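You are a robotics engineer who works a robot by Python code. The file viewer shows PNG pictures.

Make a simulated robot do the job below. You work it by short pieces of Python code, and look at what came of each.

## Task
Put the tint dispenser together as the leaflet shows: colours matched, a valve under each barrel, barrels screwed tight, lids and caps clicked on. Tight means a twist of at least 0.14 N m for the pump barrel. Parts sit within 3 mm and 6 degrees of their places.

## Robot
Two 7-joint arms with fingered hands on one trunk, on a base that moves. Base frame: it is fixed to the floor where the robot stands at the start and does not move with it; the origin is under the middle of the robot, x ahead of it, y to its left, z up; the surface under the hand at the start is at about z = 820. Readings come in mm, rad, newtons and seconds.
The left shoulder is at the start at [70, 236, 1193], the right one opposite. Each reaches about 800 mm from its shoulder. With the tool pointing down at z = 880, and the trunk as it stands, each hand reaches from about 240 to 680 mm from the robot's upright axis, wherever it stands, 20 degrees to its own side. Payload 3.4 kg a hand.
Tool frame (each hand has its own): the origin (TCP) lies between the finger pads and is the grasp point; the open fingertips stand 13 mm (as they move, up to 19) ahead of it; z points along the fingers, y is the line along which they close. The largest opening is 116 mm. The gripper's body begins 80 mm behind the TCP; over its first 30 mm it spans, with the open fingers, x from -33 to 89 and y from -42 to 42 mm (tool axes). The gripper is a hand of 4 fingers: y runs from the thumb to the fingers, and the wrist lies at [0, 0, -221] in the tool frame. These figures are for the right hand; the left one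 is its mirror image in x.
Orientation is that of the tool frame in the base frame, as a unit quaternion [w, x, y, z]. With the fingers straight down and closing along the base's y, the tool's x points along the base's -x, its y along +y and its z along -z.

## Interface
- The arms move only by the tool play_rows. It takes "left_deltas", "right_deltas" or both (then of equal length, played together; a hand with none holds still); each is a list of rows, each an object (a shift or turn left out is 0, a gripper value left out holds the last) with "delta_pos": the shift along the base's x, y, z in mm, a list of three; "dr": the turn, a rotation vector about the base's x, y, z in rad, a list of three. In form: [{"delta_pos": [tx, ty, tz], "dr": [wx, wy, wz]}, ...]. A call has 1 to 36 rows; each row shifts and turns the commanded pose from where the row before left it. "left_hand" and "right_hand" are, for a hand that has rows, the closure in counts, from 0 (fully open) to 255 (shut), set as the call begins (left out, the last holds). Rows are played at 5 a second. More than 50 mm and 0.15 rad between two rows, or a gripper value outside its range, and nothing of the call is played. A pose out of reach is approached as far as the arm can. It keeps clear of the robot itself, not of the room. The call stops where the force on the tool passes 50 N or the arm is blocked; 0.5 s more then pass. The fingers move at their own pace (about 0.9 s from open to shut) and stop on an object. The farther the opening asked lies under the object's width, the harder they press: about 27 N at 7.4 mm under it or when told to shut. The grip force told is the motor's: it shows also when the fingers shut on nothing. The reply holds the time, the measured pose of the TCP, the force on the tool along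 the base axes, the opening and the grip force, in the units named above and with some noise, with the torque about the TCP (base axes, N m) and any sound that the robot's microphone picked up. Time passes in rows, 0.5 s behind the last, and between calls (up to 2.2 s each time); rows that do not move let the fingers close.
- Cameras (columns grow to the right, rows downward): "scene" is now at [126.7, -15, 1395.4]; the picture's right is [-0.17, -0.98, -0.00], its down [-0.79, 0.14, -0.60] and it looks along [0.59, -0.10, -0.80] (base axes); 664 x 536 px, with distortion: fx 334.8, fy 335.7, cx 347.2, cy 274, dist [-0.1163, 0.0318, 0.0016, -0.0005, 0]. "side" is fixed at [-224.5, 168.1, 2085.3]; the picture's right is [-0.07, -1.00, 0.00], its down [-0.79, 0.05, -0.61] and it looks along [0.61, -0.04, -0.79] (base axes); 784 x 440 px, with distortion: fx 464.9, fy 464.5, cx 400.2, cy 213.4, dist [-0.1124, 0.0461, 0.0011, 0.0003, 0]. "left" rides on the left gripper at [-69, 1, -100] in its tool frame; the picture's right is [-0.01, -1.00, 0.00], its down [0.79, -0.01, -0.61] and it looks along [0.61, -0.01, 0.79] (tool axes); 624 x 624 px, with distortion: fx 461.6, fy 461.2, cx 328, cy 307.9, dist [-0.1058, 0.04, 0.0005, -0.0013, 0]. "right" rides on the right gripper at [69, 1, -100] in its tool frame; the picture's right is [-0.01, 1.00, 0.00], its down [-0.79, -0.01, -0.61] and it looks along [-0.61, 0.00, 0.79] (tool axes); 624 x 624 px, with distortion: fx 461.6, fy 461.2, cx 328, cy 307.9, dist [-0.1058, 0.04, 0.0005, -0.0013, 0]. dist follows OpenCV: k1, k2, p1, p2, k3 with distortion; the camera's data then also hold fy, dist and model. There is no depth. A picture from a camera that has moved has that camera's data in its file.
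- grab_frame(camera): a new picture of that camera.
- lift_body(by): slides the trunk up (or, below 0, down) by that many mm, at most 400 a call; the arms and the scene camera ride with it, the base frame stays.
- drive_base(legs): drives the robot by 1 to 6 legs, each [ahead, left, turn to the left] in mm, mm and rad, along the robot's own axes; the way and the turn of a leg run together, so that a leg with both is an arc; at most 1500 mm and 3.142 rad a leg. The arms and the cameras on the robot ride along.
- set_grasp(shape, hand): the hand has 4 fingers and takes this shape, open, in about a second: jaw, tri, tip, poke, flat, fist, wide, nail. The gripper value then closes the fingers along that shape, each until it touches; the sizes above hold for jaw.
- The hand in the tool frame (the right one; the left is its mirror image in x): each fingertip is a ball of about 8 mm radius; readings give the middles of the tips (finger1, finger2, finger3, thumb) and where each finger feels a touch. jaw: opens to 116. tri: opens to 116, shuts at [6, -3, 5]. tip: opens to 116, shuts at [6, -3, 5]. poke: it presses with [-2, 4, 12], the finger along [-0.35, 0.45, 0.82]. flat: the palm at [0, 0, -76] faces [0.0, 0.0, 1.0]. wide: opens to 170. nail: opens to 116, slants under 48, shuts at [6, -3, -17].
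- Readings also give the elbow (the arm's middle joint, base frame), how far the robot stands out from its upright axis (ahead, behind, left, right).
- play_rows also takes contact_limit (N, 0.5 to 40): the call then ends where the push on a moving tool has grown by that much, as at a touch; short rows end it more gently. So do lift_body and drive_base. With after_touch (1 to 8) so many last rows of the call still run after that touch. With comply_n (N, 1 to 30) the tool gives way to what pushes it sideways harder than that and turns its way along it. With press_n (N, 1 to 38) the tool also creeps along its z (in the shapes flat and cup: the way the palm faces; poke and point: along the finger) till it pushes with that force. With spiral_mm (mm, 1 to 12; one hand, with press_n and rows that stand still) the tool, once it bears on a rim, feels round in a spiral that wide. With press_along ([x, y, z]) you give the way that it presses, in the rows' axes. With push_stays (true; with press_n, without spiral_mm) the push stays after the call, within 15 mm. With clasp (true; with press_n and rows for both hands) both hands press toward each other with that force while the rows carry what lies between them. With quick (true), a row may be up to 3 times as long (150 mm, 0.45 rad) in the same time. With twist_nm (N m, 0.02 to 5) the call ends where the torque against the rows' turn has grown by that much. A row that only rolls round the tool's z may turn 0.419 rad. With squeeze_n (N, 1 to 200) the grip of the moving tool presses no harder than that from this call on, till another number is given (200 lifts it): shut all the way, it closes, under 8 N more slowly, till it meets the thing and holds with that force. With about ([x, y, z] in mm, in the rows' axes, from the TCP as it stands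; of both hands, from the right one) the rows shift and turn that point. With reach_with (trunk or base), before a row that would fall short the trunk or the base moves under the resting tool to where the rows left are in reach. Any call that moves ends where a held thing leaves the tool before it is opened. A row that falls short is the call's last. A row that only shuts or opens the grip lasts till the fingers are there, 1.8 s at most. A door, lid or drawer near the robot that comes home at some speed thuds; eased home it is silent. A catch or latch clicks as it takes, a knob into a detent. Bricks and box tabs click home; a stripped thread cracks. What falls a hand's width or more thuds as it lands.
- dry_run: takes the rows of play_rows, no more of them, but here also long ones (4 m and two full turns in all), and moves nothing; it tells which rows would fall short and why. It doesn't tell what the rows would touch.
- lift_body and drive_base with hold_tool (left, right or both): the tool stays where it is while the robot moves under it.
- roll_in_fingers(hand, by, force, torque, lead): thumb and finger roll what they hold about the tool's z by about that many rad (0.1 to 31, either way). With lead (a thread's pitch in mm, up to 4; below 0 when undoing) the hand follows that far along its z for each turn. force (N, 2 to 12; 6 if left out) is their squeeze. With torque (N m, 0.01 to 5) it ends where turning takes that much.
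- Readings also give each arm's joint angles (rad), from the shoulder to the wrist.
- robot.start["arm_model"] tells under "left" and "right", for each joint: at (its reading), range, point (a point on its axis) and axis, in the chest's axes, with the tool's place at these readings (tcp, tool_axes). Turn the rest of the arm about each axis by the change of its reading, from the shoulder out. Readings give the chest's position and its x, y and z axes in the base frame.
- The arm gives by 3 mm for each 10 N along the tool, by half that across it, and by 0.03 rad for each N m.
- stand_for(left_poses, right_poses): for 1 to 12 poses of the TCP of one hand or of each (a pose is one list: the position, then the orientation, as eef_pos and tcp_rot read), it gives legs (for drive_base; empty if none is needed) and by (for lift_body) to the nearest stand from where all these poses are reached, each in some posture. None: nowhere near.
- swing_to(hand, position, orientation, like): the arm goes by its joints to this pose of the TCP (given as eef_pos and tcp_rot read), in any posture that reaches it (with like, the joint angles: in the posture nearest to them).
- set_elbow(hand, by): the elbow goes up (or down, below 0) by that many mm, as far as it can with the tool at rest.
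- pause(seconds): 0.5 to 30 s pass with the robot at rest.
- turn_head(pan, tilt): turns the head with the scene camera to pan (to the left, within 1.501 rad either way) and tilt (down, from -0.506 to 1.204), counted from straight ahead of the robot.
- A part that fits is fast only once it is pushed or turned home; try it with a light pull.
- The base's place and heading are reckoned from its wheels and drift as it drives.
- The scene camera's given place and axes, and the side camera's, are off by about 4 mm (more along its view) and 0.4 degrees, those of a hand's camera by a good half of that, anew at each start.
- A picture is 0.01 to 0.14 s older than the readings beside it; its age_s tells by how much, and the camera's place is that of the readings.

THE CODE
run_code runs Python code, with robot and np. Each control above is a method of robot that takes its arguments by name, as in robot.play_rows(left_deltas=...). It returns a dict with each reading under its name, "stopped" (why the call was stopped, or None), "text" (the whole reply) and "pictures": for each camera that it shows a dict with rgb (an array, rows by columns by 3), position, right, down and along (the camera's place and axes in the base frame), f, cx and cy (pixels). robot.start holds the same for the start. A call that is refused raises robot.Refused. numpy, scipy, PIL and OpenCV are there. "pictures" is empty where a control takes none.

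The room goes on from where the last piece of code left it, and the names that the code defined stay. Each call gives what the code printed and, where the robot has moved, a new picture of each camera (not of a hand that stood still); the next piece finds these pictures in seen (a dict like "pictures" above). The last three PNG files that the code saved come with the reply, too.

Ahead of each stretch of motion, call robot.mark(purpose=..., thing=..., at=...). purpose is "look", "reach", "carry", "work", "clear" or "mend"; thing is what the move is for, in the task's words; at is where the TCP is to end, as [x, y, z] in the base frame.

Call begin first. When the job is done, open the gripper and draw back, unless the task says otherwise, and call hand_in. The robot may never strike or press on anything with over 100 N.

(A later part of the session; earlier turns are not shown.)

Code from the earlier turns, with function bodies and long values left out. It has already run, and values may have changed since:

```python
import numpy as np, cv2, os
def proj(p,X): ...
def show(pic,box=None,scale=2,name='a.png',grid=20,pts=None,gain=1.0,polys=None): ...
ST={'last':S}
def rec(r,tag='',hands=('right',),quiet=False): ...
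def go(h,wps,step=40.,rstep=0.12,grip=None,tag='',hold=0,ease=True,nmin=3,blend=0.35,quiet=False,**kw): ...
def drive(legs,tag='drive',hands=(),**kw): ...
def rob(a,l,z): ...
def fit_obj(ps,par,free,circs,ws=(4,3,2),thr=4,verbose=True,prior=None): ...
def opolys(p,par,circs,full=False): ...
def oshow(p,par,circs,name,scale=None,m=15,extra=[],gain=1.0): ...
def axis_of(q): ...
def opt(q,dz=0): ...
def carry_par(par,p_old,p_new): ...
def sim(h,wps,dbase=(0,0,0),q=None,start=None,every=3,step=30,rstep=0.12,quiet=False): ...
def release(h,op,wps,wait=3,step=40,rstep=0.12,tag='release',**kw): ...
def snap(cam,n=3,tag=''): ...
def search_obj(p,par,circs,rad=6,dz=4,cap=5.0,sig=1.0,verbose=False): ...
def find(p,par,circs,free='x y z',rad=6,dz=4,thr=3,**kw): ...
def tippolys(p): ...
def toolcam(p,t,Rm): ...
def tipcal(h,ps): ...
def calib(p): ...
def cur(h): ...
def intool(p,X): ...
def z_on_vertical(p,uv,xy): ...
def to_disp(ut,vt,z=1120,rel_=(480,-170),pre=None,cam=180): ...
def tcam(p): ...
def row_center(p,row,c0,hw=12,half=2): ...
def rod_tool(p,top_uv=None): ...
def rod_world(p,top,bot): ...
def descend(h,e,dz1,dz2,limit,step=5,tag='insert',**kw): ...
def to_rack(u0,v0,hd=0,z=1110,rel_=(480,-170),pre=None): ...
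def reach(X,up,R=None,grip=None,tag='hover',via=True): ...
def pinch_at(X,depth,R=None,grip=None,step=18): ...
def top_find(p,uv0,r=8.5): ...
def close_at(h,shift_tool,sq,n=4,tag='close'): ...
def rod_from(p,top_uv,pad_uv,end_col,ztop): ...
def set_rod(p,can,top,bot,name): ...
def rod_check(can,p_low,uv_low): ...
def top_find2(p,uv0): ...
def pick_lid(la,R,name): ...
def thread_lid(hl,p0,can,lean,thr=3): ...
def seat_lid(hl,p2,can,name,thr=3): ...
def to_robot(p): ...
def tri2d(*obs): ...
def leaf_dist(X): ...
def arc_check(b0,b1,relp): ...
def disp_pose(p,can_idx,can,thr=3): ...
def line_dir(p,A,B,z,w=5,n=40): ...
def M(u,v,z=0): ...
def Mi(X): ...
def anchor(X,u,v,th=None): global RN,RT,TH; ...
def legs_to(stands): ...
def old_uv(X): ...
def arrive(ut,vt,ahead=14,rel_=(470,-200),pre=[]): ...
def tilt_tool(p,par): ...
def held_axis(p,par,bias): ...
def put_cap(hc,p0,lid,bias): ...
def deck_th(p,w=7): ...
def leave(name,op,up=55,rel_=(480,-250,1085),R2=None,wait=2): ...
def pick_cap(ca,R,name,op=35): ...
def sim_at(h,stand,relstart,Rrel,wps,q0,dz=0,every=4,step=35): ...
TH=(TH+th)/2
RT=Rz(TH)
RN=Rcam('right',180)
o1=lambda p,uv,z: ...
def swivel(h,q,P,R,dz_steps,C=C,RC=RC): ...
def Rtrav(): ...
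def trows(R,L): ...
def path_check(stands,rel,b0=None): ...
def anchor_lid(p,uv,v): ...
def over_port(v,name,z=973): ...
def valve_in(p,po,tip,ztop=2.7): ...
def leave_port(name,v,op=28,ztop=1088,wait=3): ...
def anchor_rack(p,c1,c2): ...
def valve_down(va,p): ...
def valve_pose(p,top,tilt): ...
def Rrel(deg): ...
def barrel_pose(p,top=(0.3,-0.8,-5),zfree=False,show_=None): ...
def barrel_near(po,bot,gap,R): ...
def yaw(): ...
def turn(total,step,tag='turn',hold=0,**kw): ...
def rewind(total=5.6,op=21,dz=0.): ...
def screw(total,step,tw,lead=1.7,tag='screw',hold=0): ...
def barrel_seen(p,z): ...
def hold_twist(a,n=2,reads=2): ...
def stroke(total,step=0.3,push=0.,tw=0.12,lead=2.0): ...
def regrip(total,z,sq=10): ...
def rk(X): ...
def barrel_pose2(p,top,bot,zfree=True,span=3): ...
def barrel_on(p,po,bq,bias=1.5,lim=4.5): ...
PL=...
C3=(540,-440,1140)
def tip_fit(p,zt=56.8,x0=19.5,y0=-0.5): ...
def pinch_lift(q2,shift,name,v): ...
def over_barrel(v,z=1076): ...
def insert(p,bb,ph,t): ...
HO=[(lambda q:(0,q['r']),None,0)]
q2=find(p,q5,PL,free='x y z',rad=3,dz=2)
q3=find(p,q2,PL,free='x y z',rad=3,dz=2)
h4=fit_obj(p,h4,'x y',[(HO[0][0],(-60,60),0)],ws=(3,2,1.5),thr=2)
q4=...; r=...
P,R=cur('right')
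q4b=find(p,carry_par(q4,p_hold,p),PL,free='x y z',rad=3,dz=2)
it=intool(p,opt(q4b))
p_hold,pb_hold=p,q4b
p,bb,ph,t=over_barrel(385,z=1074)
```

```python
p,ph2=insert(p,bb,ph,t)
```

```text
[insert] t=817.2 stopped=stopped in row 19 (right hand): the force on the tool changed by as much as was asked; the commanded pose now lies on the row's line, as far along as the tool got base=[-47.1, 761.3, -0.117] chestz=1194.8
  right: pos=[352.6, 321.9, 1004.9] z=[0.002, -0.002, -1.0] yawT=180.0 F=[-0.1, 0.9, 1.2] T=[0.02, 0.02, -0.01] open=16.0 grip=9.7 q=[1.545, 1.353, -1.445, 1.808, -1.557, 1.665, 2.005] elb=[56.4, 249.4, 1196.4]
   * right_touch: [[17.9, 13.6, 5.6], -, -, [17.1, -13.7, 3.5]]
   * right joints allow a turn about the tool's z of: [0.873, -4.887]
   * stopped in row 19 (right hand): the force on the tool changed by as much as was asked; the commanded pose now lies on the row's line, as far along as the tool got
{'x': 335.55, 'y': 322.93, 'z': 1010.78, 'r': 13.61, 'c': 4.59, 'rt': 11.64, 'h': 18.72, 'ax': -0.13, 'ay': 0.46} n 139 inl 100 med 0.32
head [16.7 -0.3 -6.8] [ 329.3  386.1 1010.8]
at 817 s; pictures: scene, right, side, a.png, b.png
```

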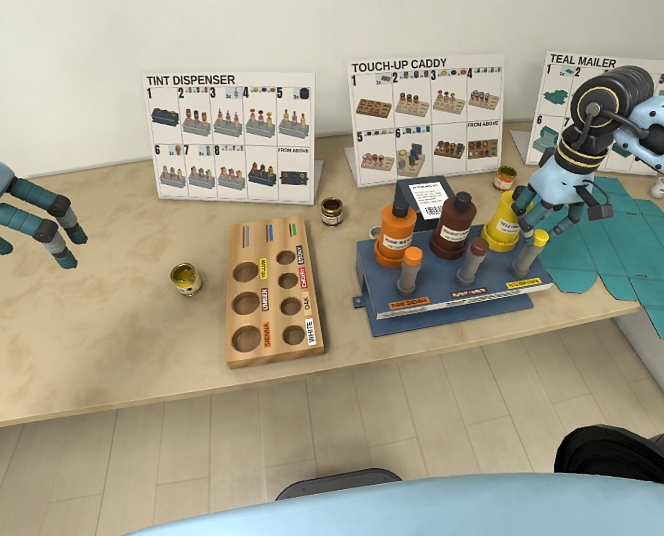

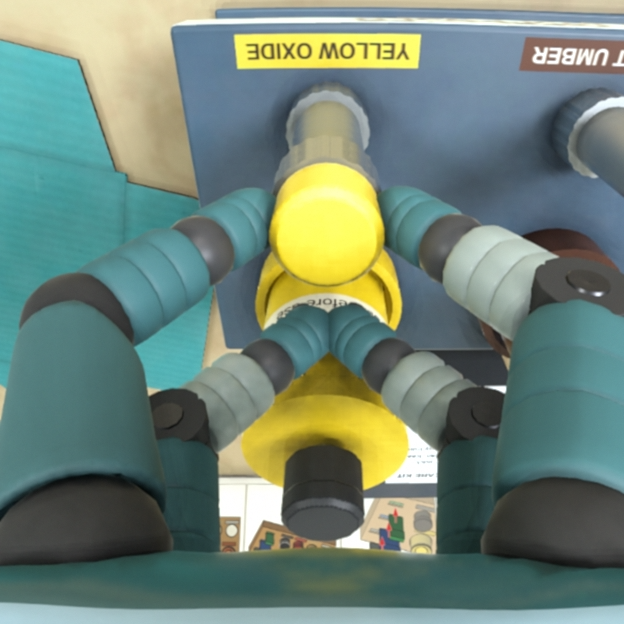

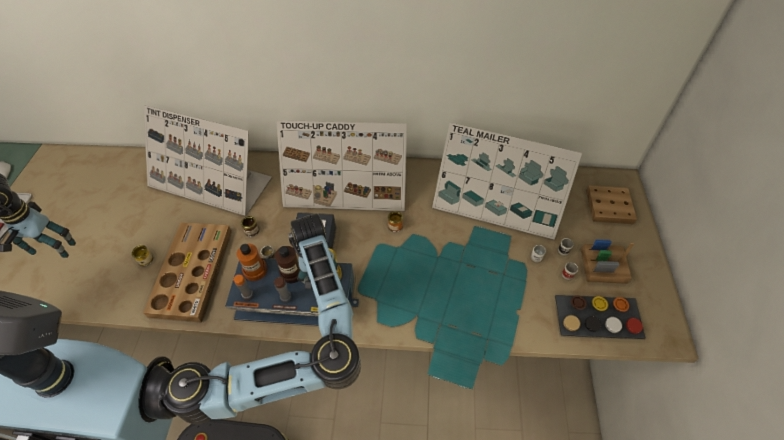

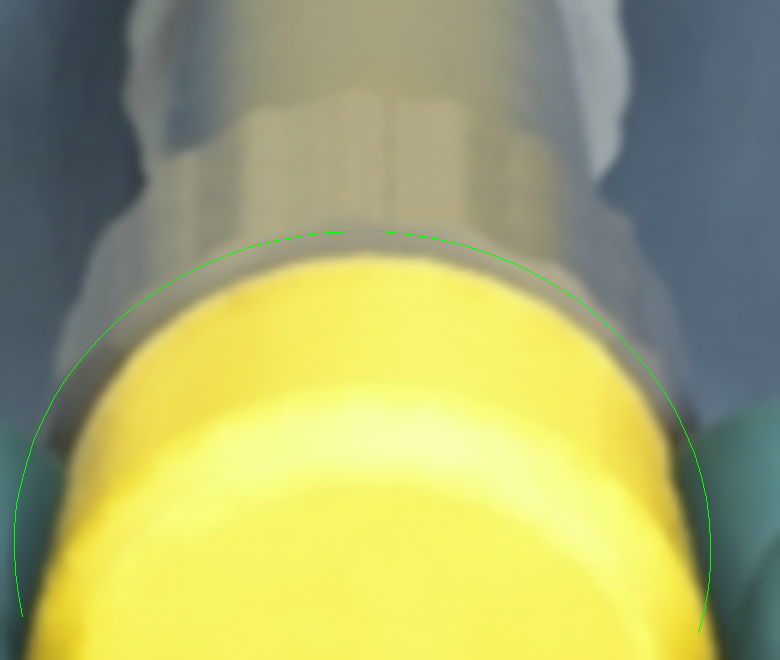

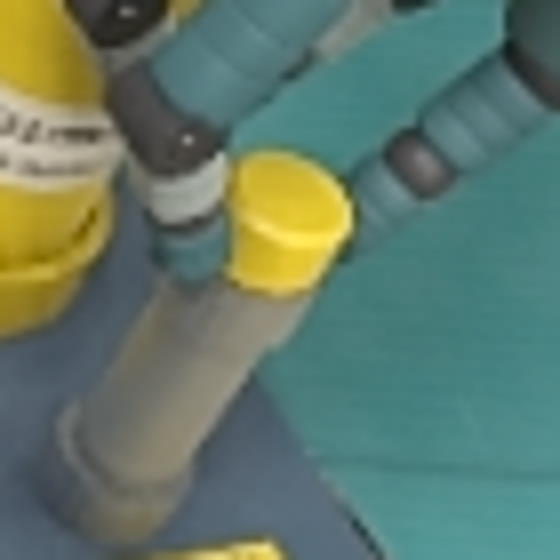

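```python
P,R=cur('right')
END=M(300,330,1150)
o=sim('right',[(P+RT@[-2,0,25],R),(M(338,382,1085),RN),(END,RN)],quiet=True);print(max(x[2] for x in o),np.round(o[-1][0],2))
robot.mark(purpose='clear',thing='yellow plunger',at=[float(x) for x in END])
release('right',100,[(P+RT@[-2,0,25],R),(M(338,382,1085),RN),(END,RN)],wait=3,step=34)
s=snap('scene',10);show(s,(345,175,565,345),5,'a.png',grid=0,gain=1.15)
p=snap('right',6)
l=snap('left',8);im=l['rgb'][380:560,100:390][::-1,::-1].copy();show(im,None,4,'b.png',grid=0)
```

```text
10.160323632865403 [ 2.   1.4 -1.5  1.7 -1.4  2.   1.9]
[release] t=821.0 stopped=None base=[-47.1, 761.3, -0.117] chestz=1196.9
  right: pos=[301.1, 270.5, 1148.2] z=[-0.002, 0.002, -1.0] yawT=180.0 F=[0.4, 0.5, 0.4] T=[-0.01, -0.02, -0.03] open=101.7 grip=0.1 q=[2.215, 1.419, -1.744, 1.695, -1.407, 2.019, 1.857] elb=[26.1, 248.7, 1236.5]
   * right joints allow a turn about the tool's z of: [1.047, -4.712]
at 821 s; pictures: scene, right, side, a.png, b.png
```

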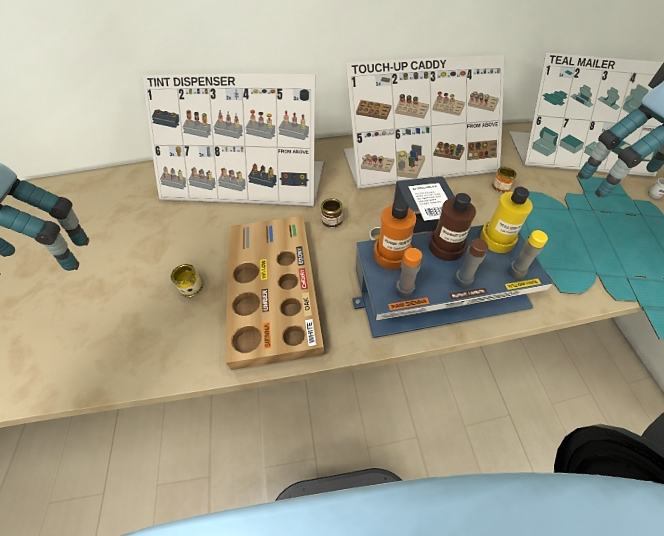

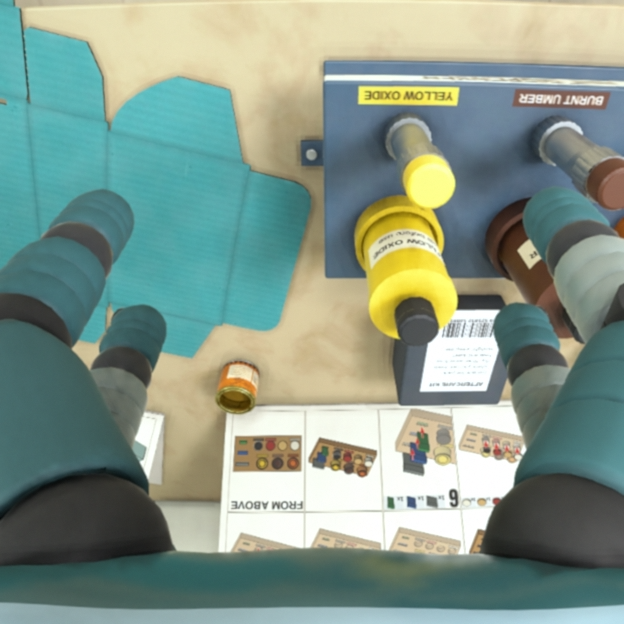

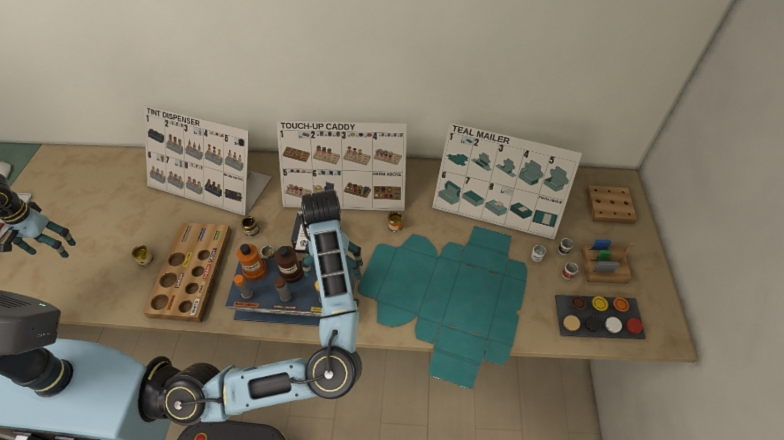

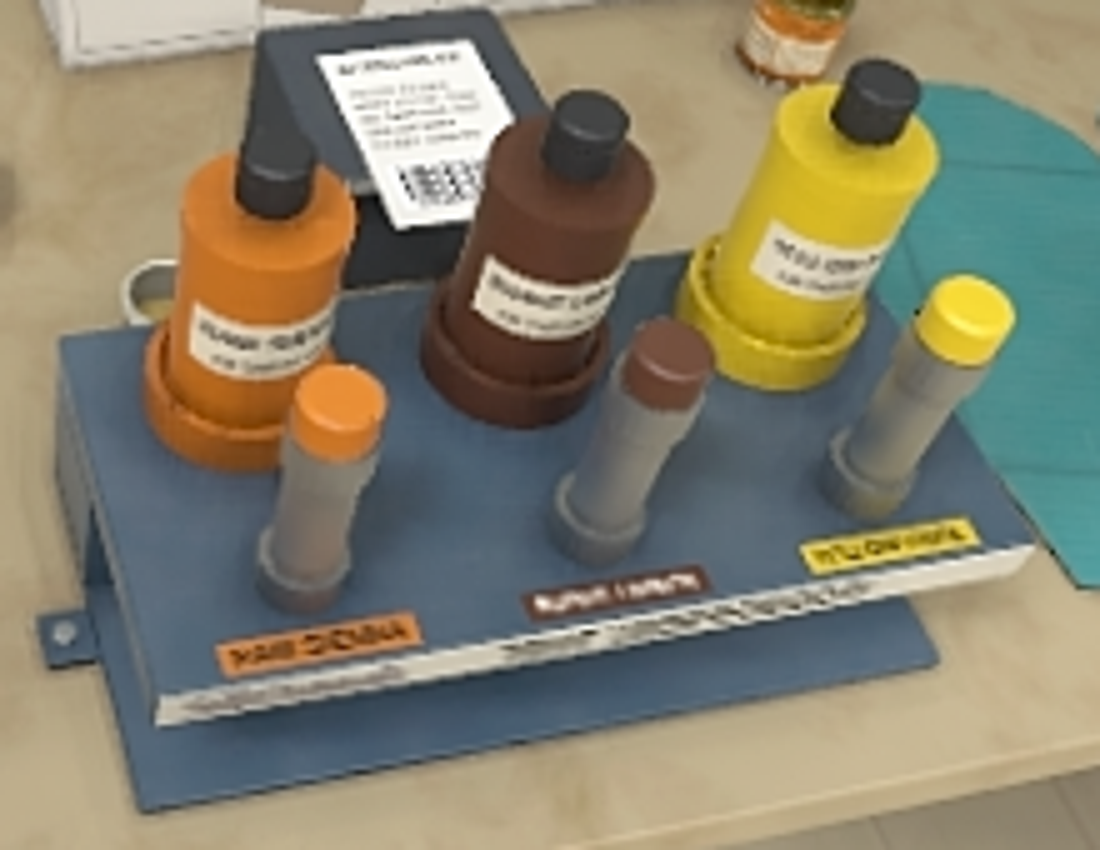

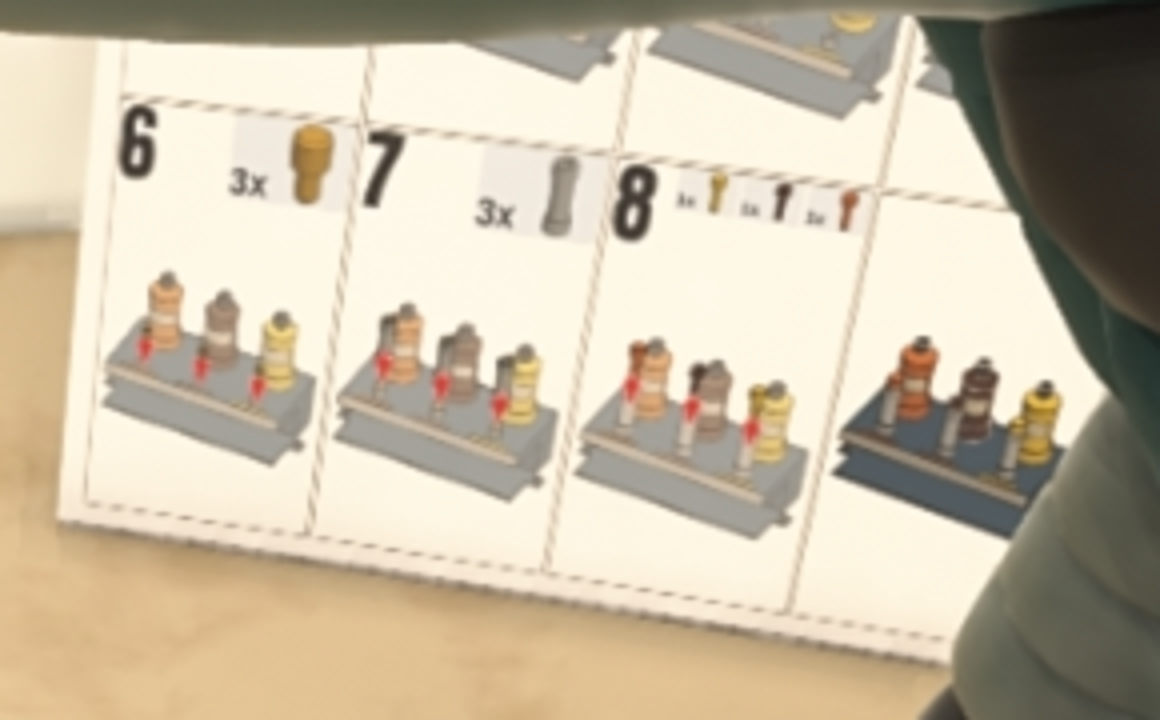

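```python
def ring(pic,u,v,z,r): return proj(pic,np.array([M(u+r*np.cos(a),v+r*np.sin(a),z) for a in np.linspace(0,2*np.pi,40)]))
pl=[]
for v in (385,495):
    pl+=[ring(p,327.7,v+0.5,1014.3,11.6),ring(p,327.7,v+0.5,997.5,13.6),ring(p,411,v,1008.7,29.3),ring(p,411,v,1037,11)]
show(p,(340,90,624,360),3.5,'a.png',grid=0,polys=pl)
a0=robot.start['pictures']['side']['rgb'];a1=snap('side',6)['rgb']
show(np.vstack([a0[90:400,0:720],a1[90:400,0:720]]),None,1.9,'b.png',grid=0)
print(ST['last']['left_opening'],ST['last']['right_opening'],Mi(cur('left')[0]),Mi(cur('right')[0]))
```

```text
74.0 101.7 [ 323.1 1077.4 1127.5] [ 299.9  330.7 1148.4]
at 821 s; pictures: a.png, b.png
```

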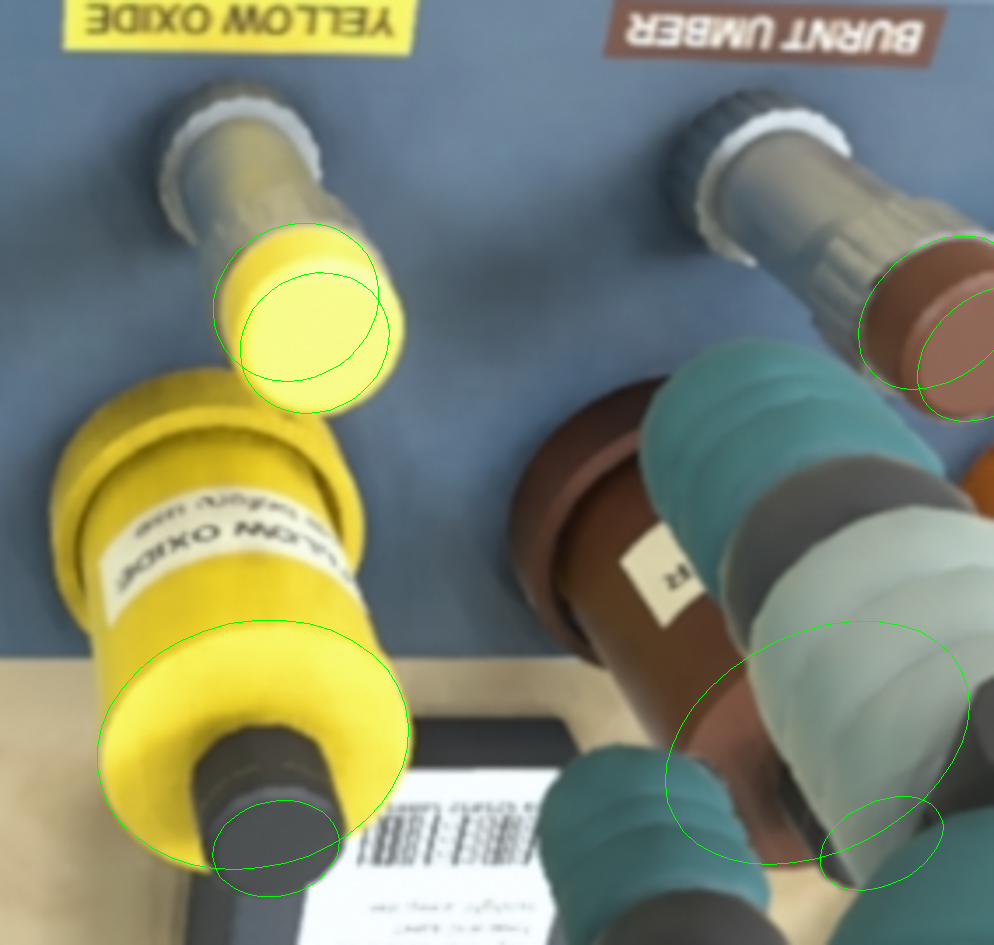

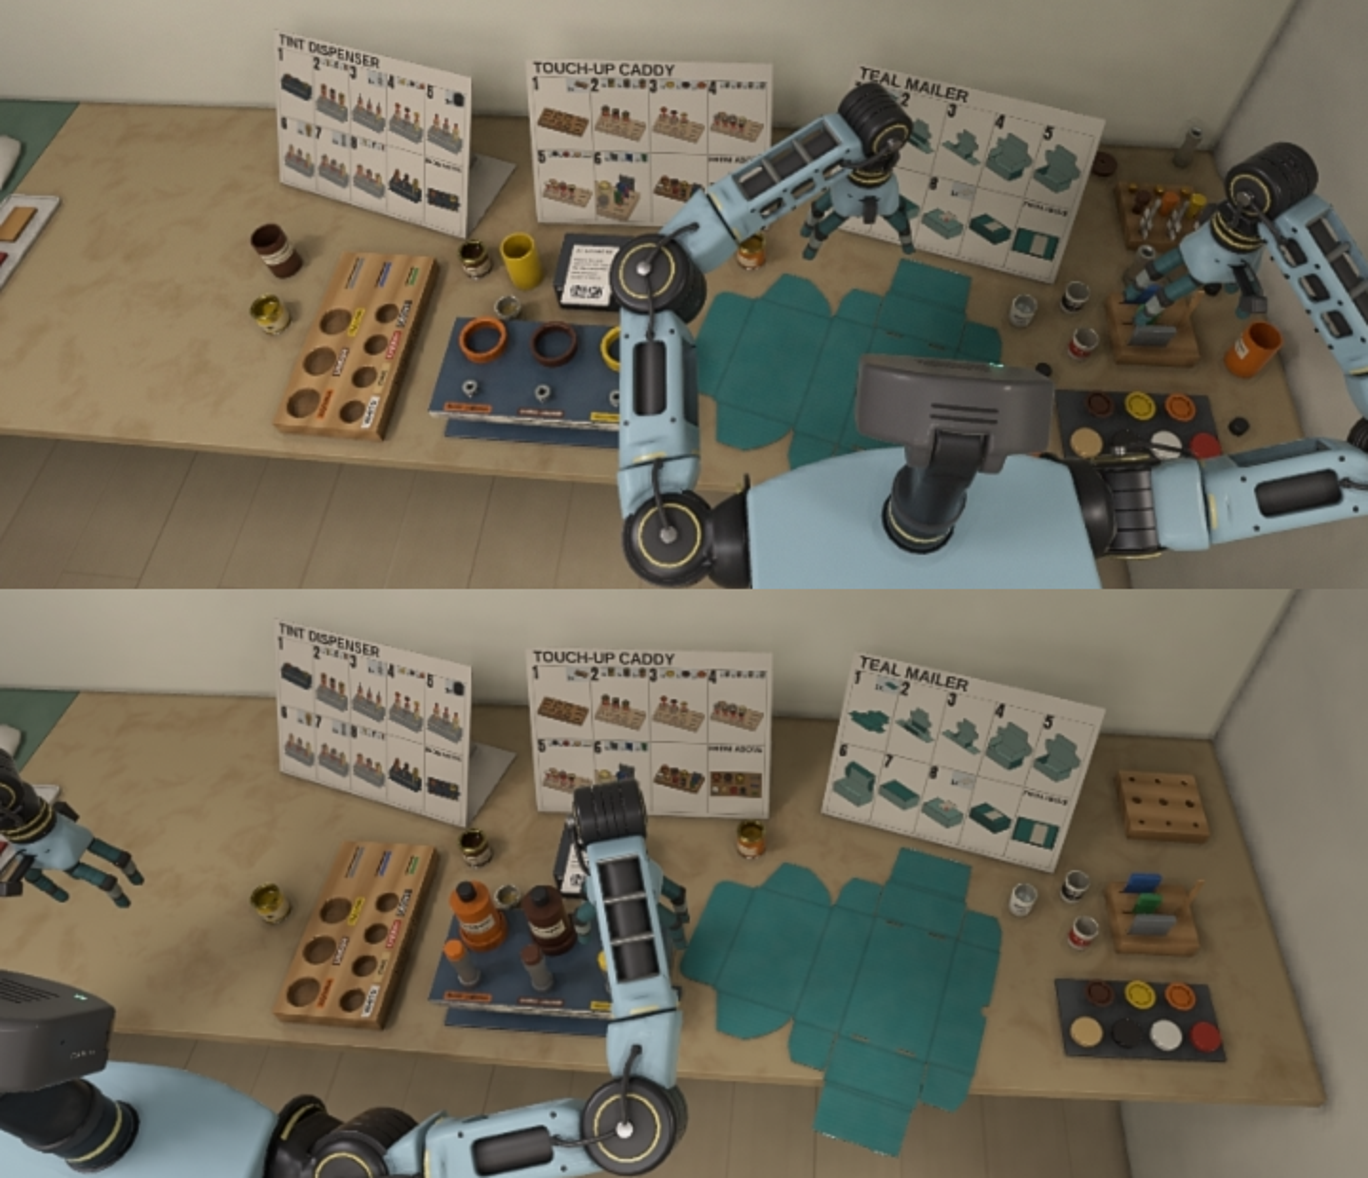

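Request:
hand_in()

```text
Handed in.
```

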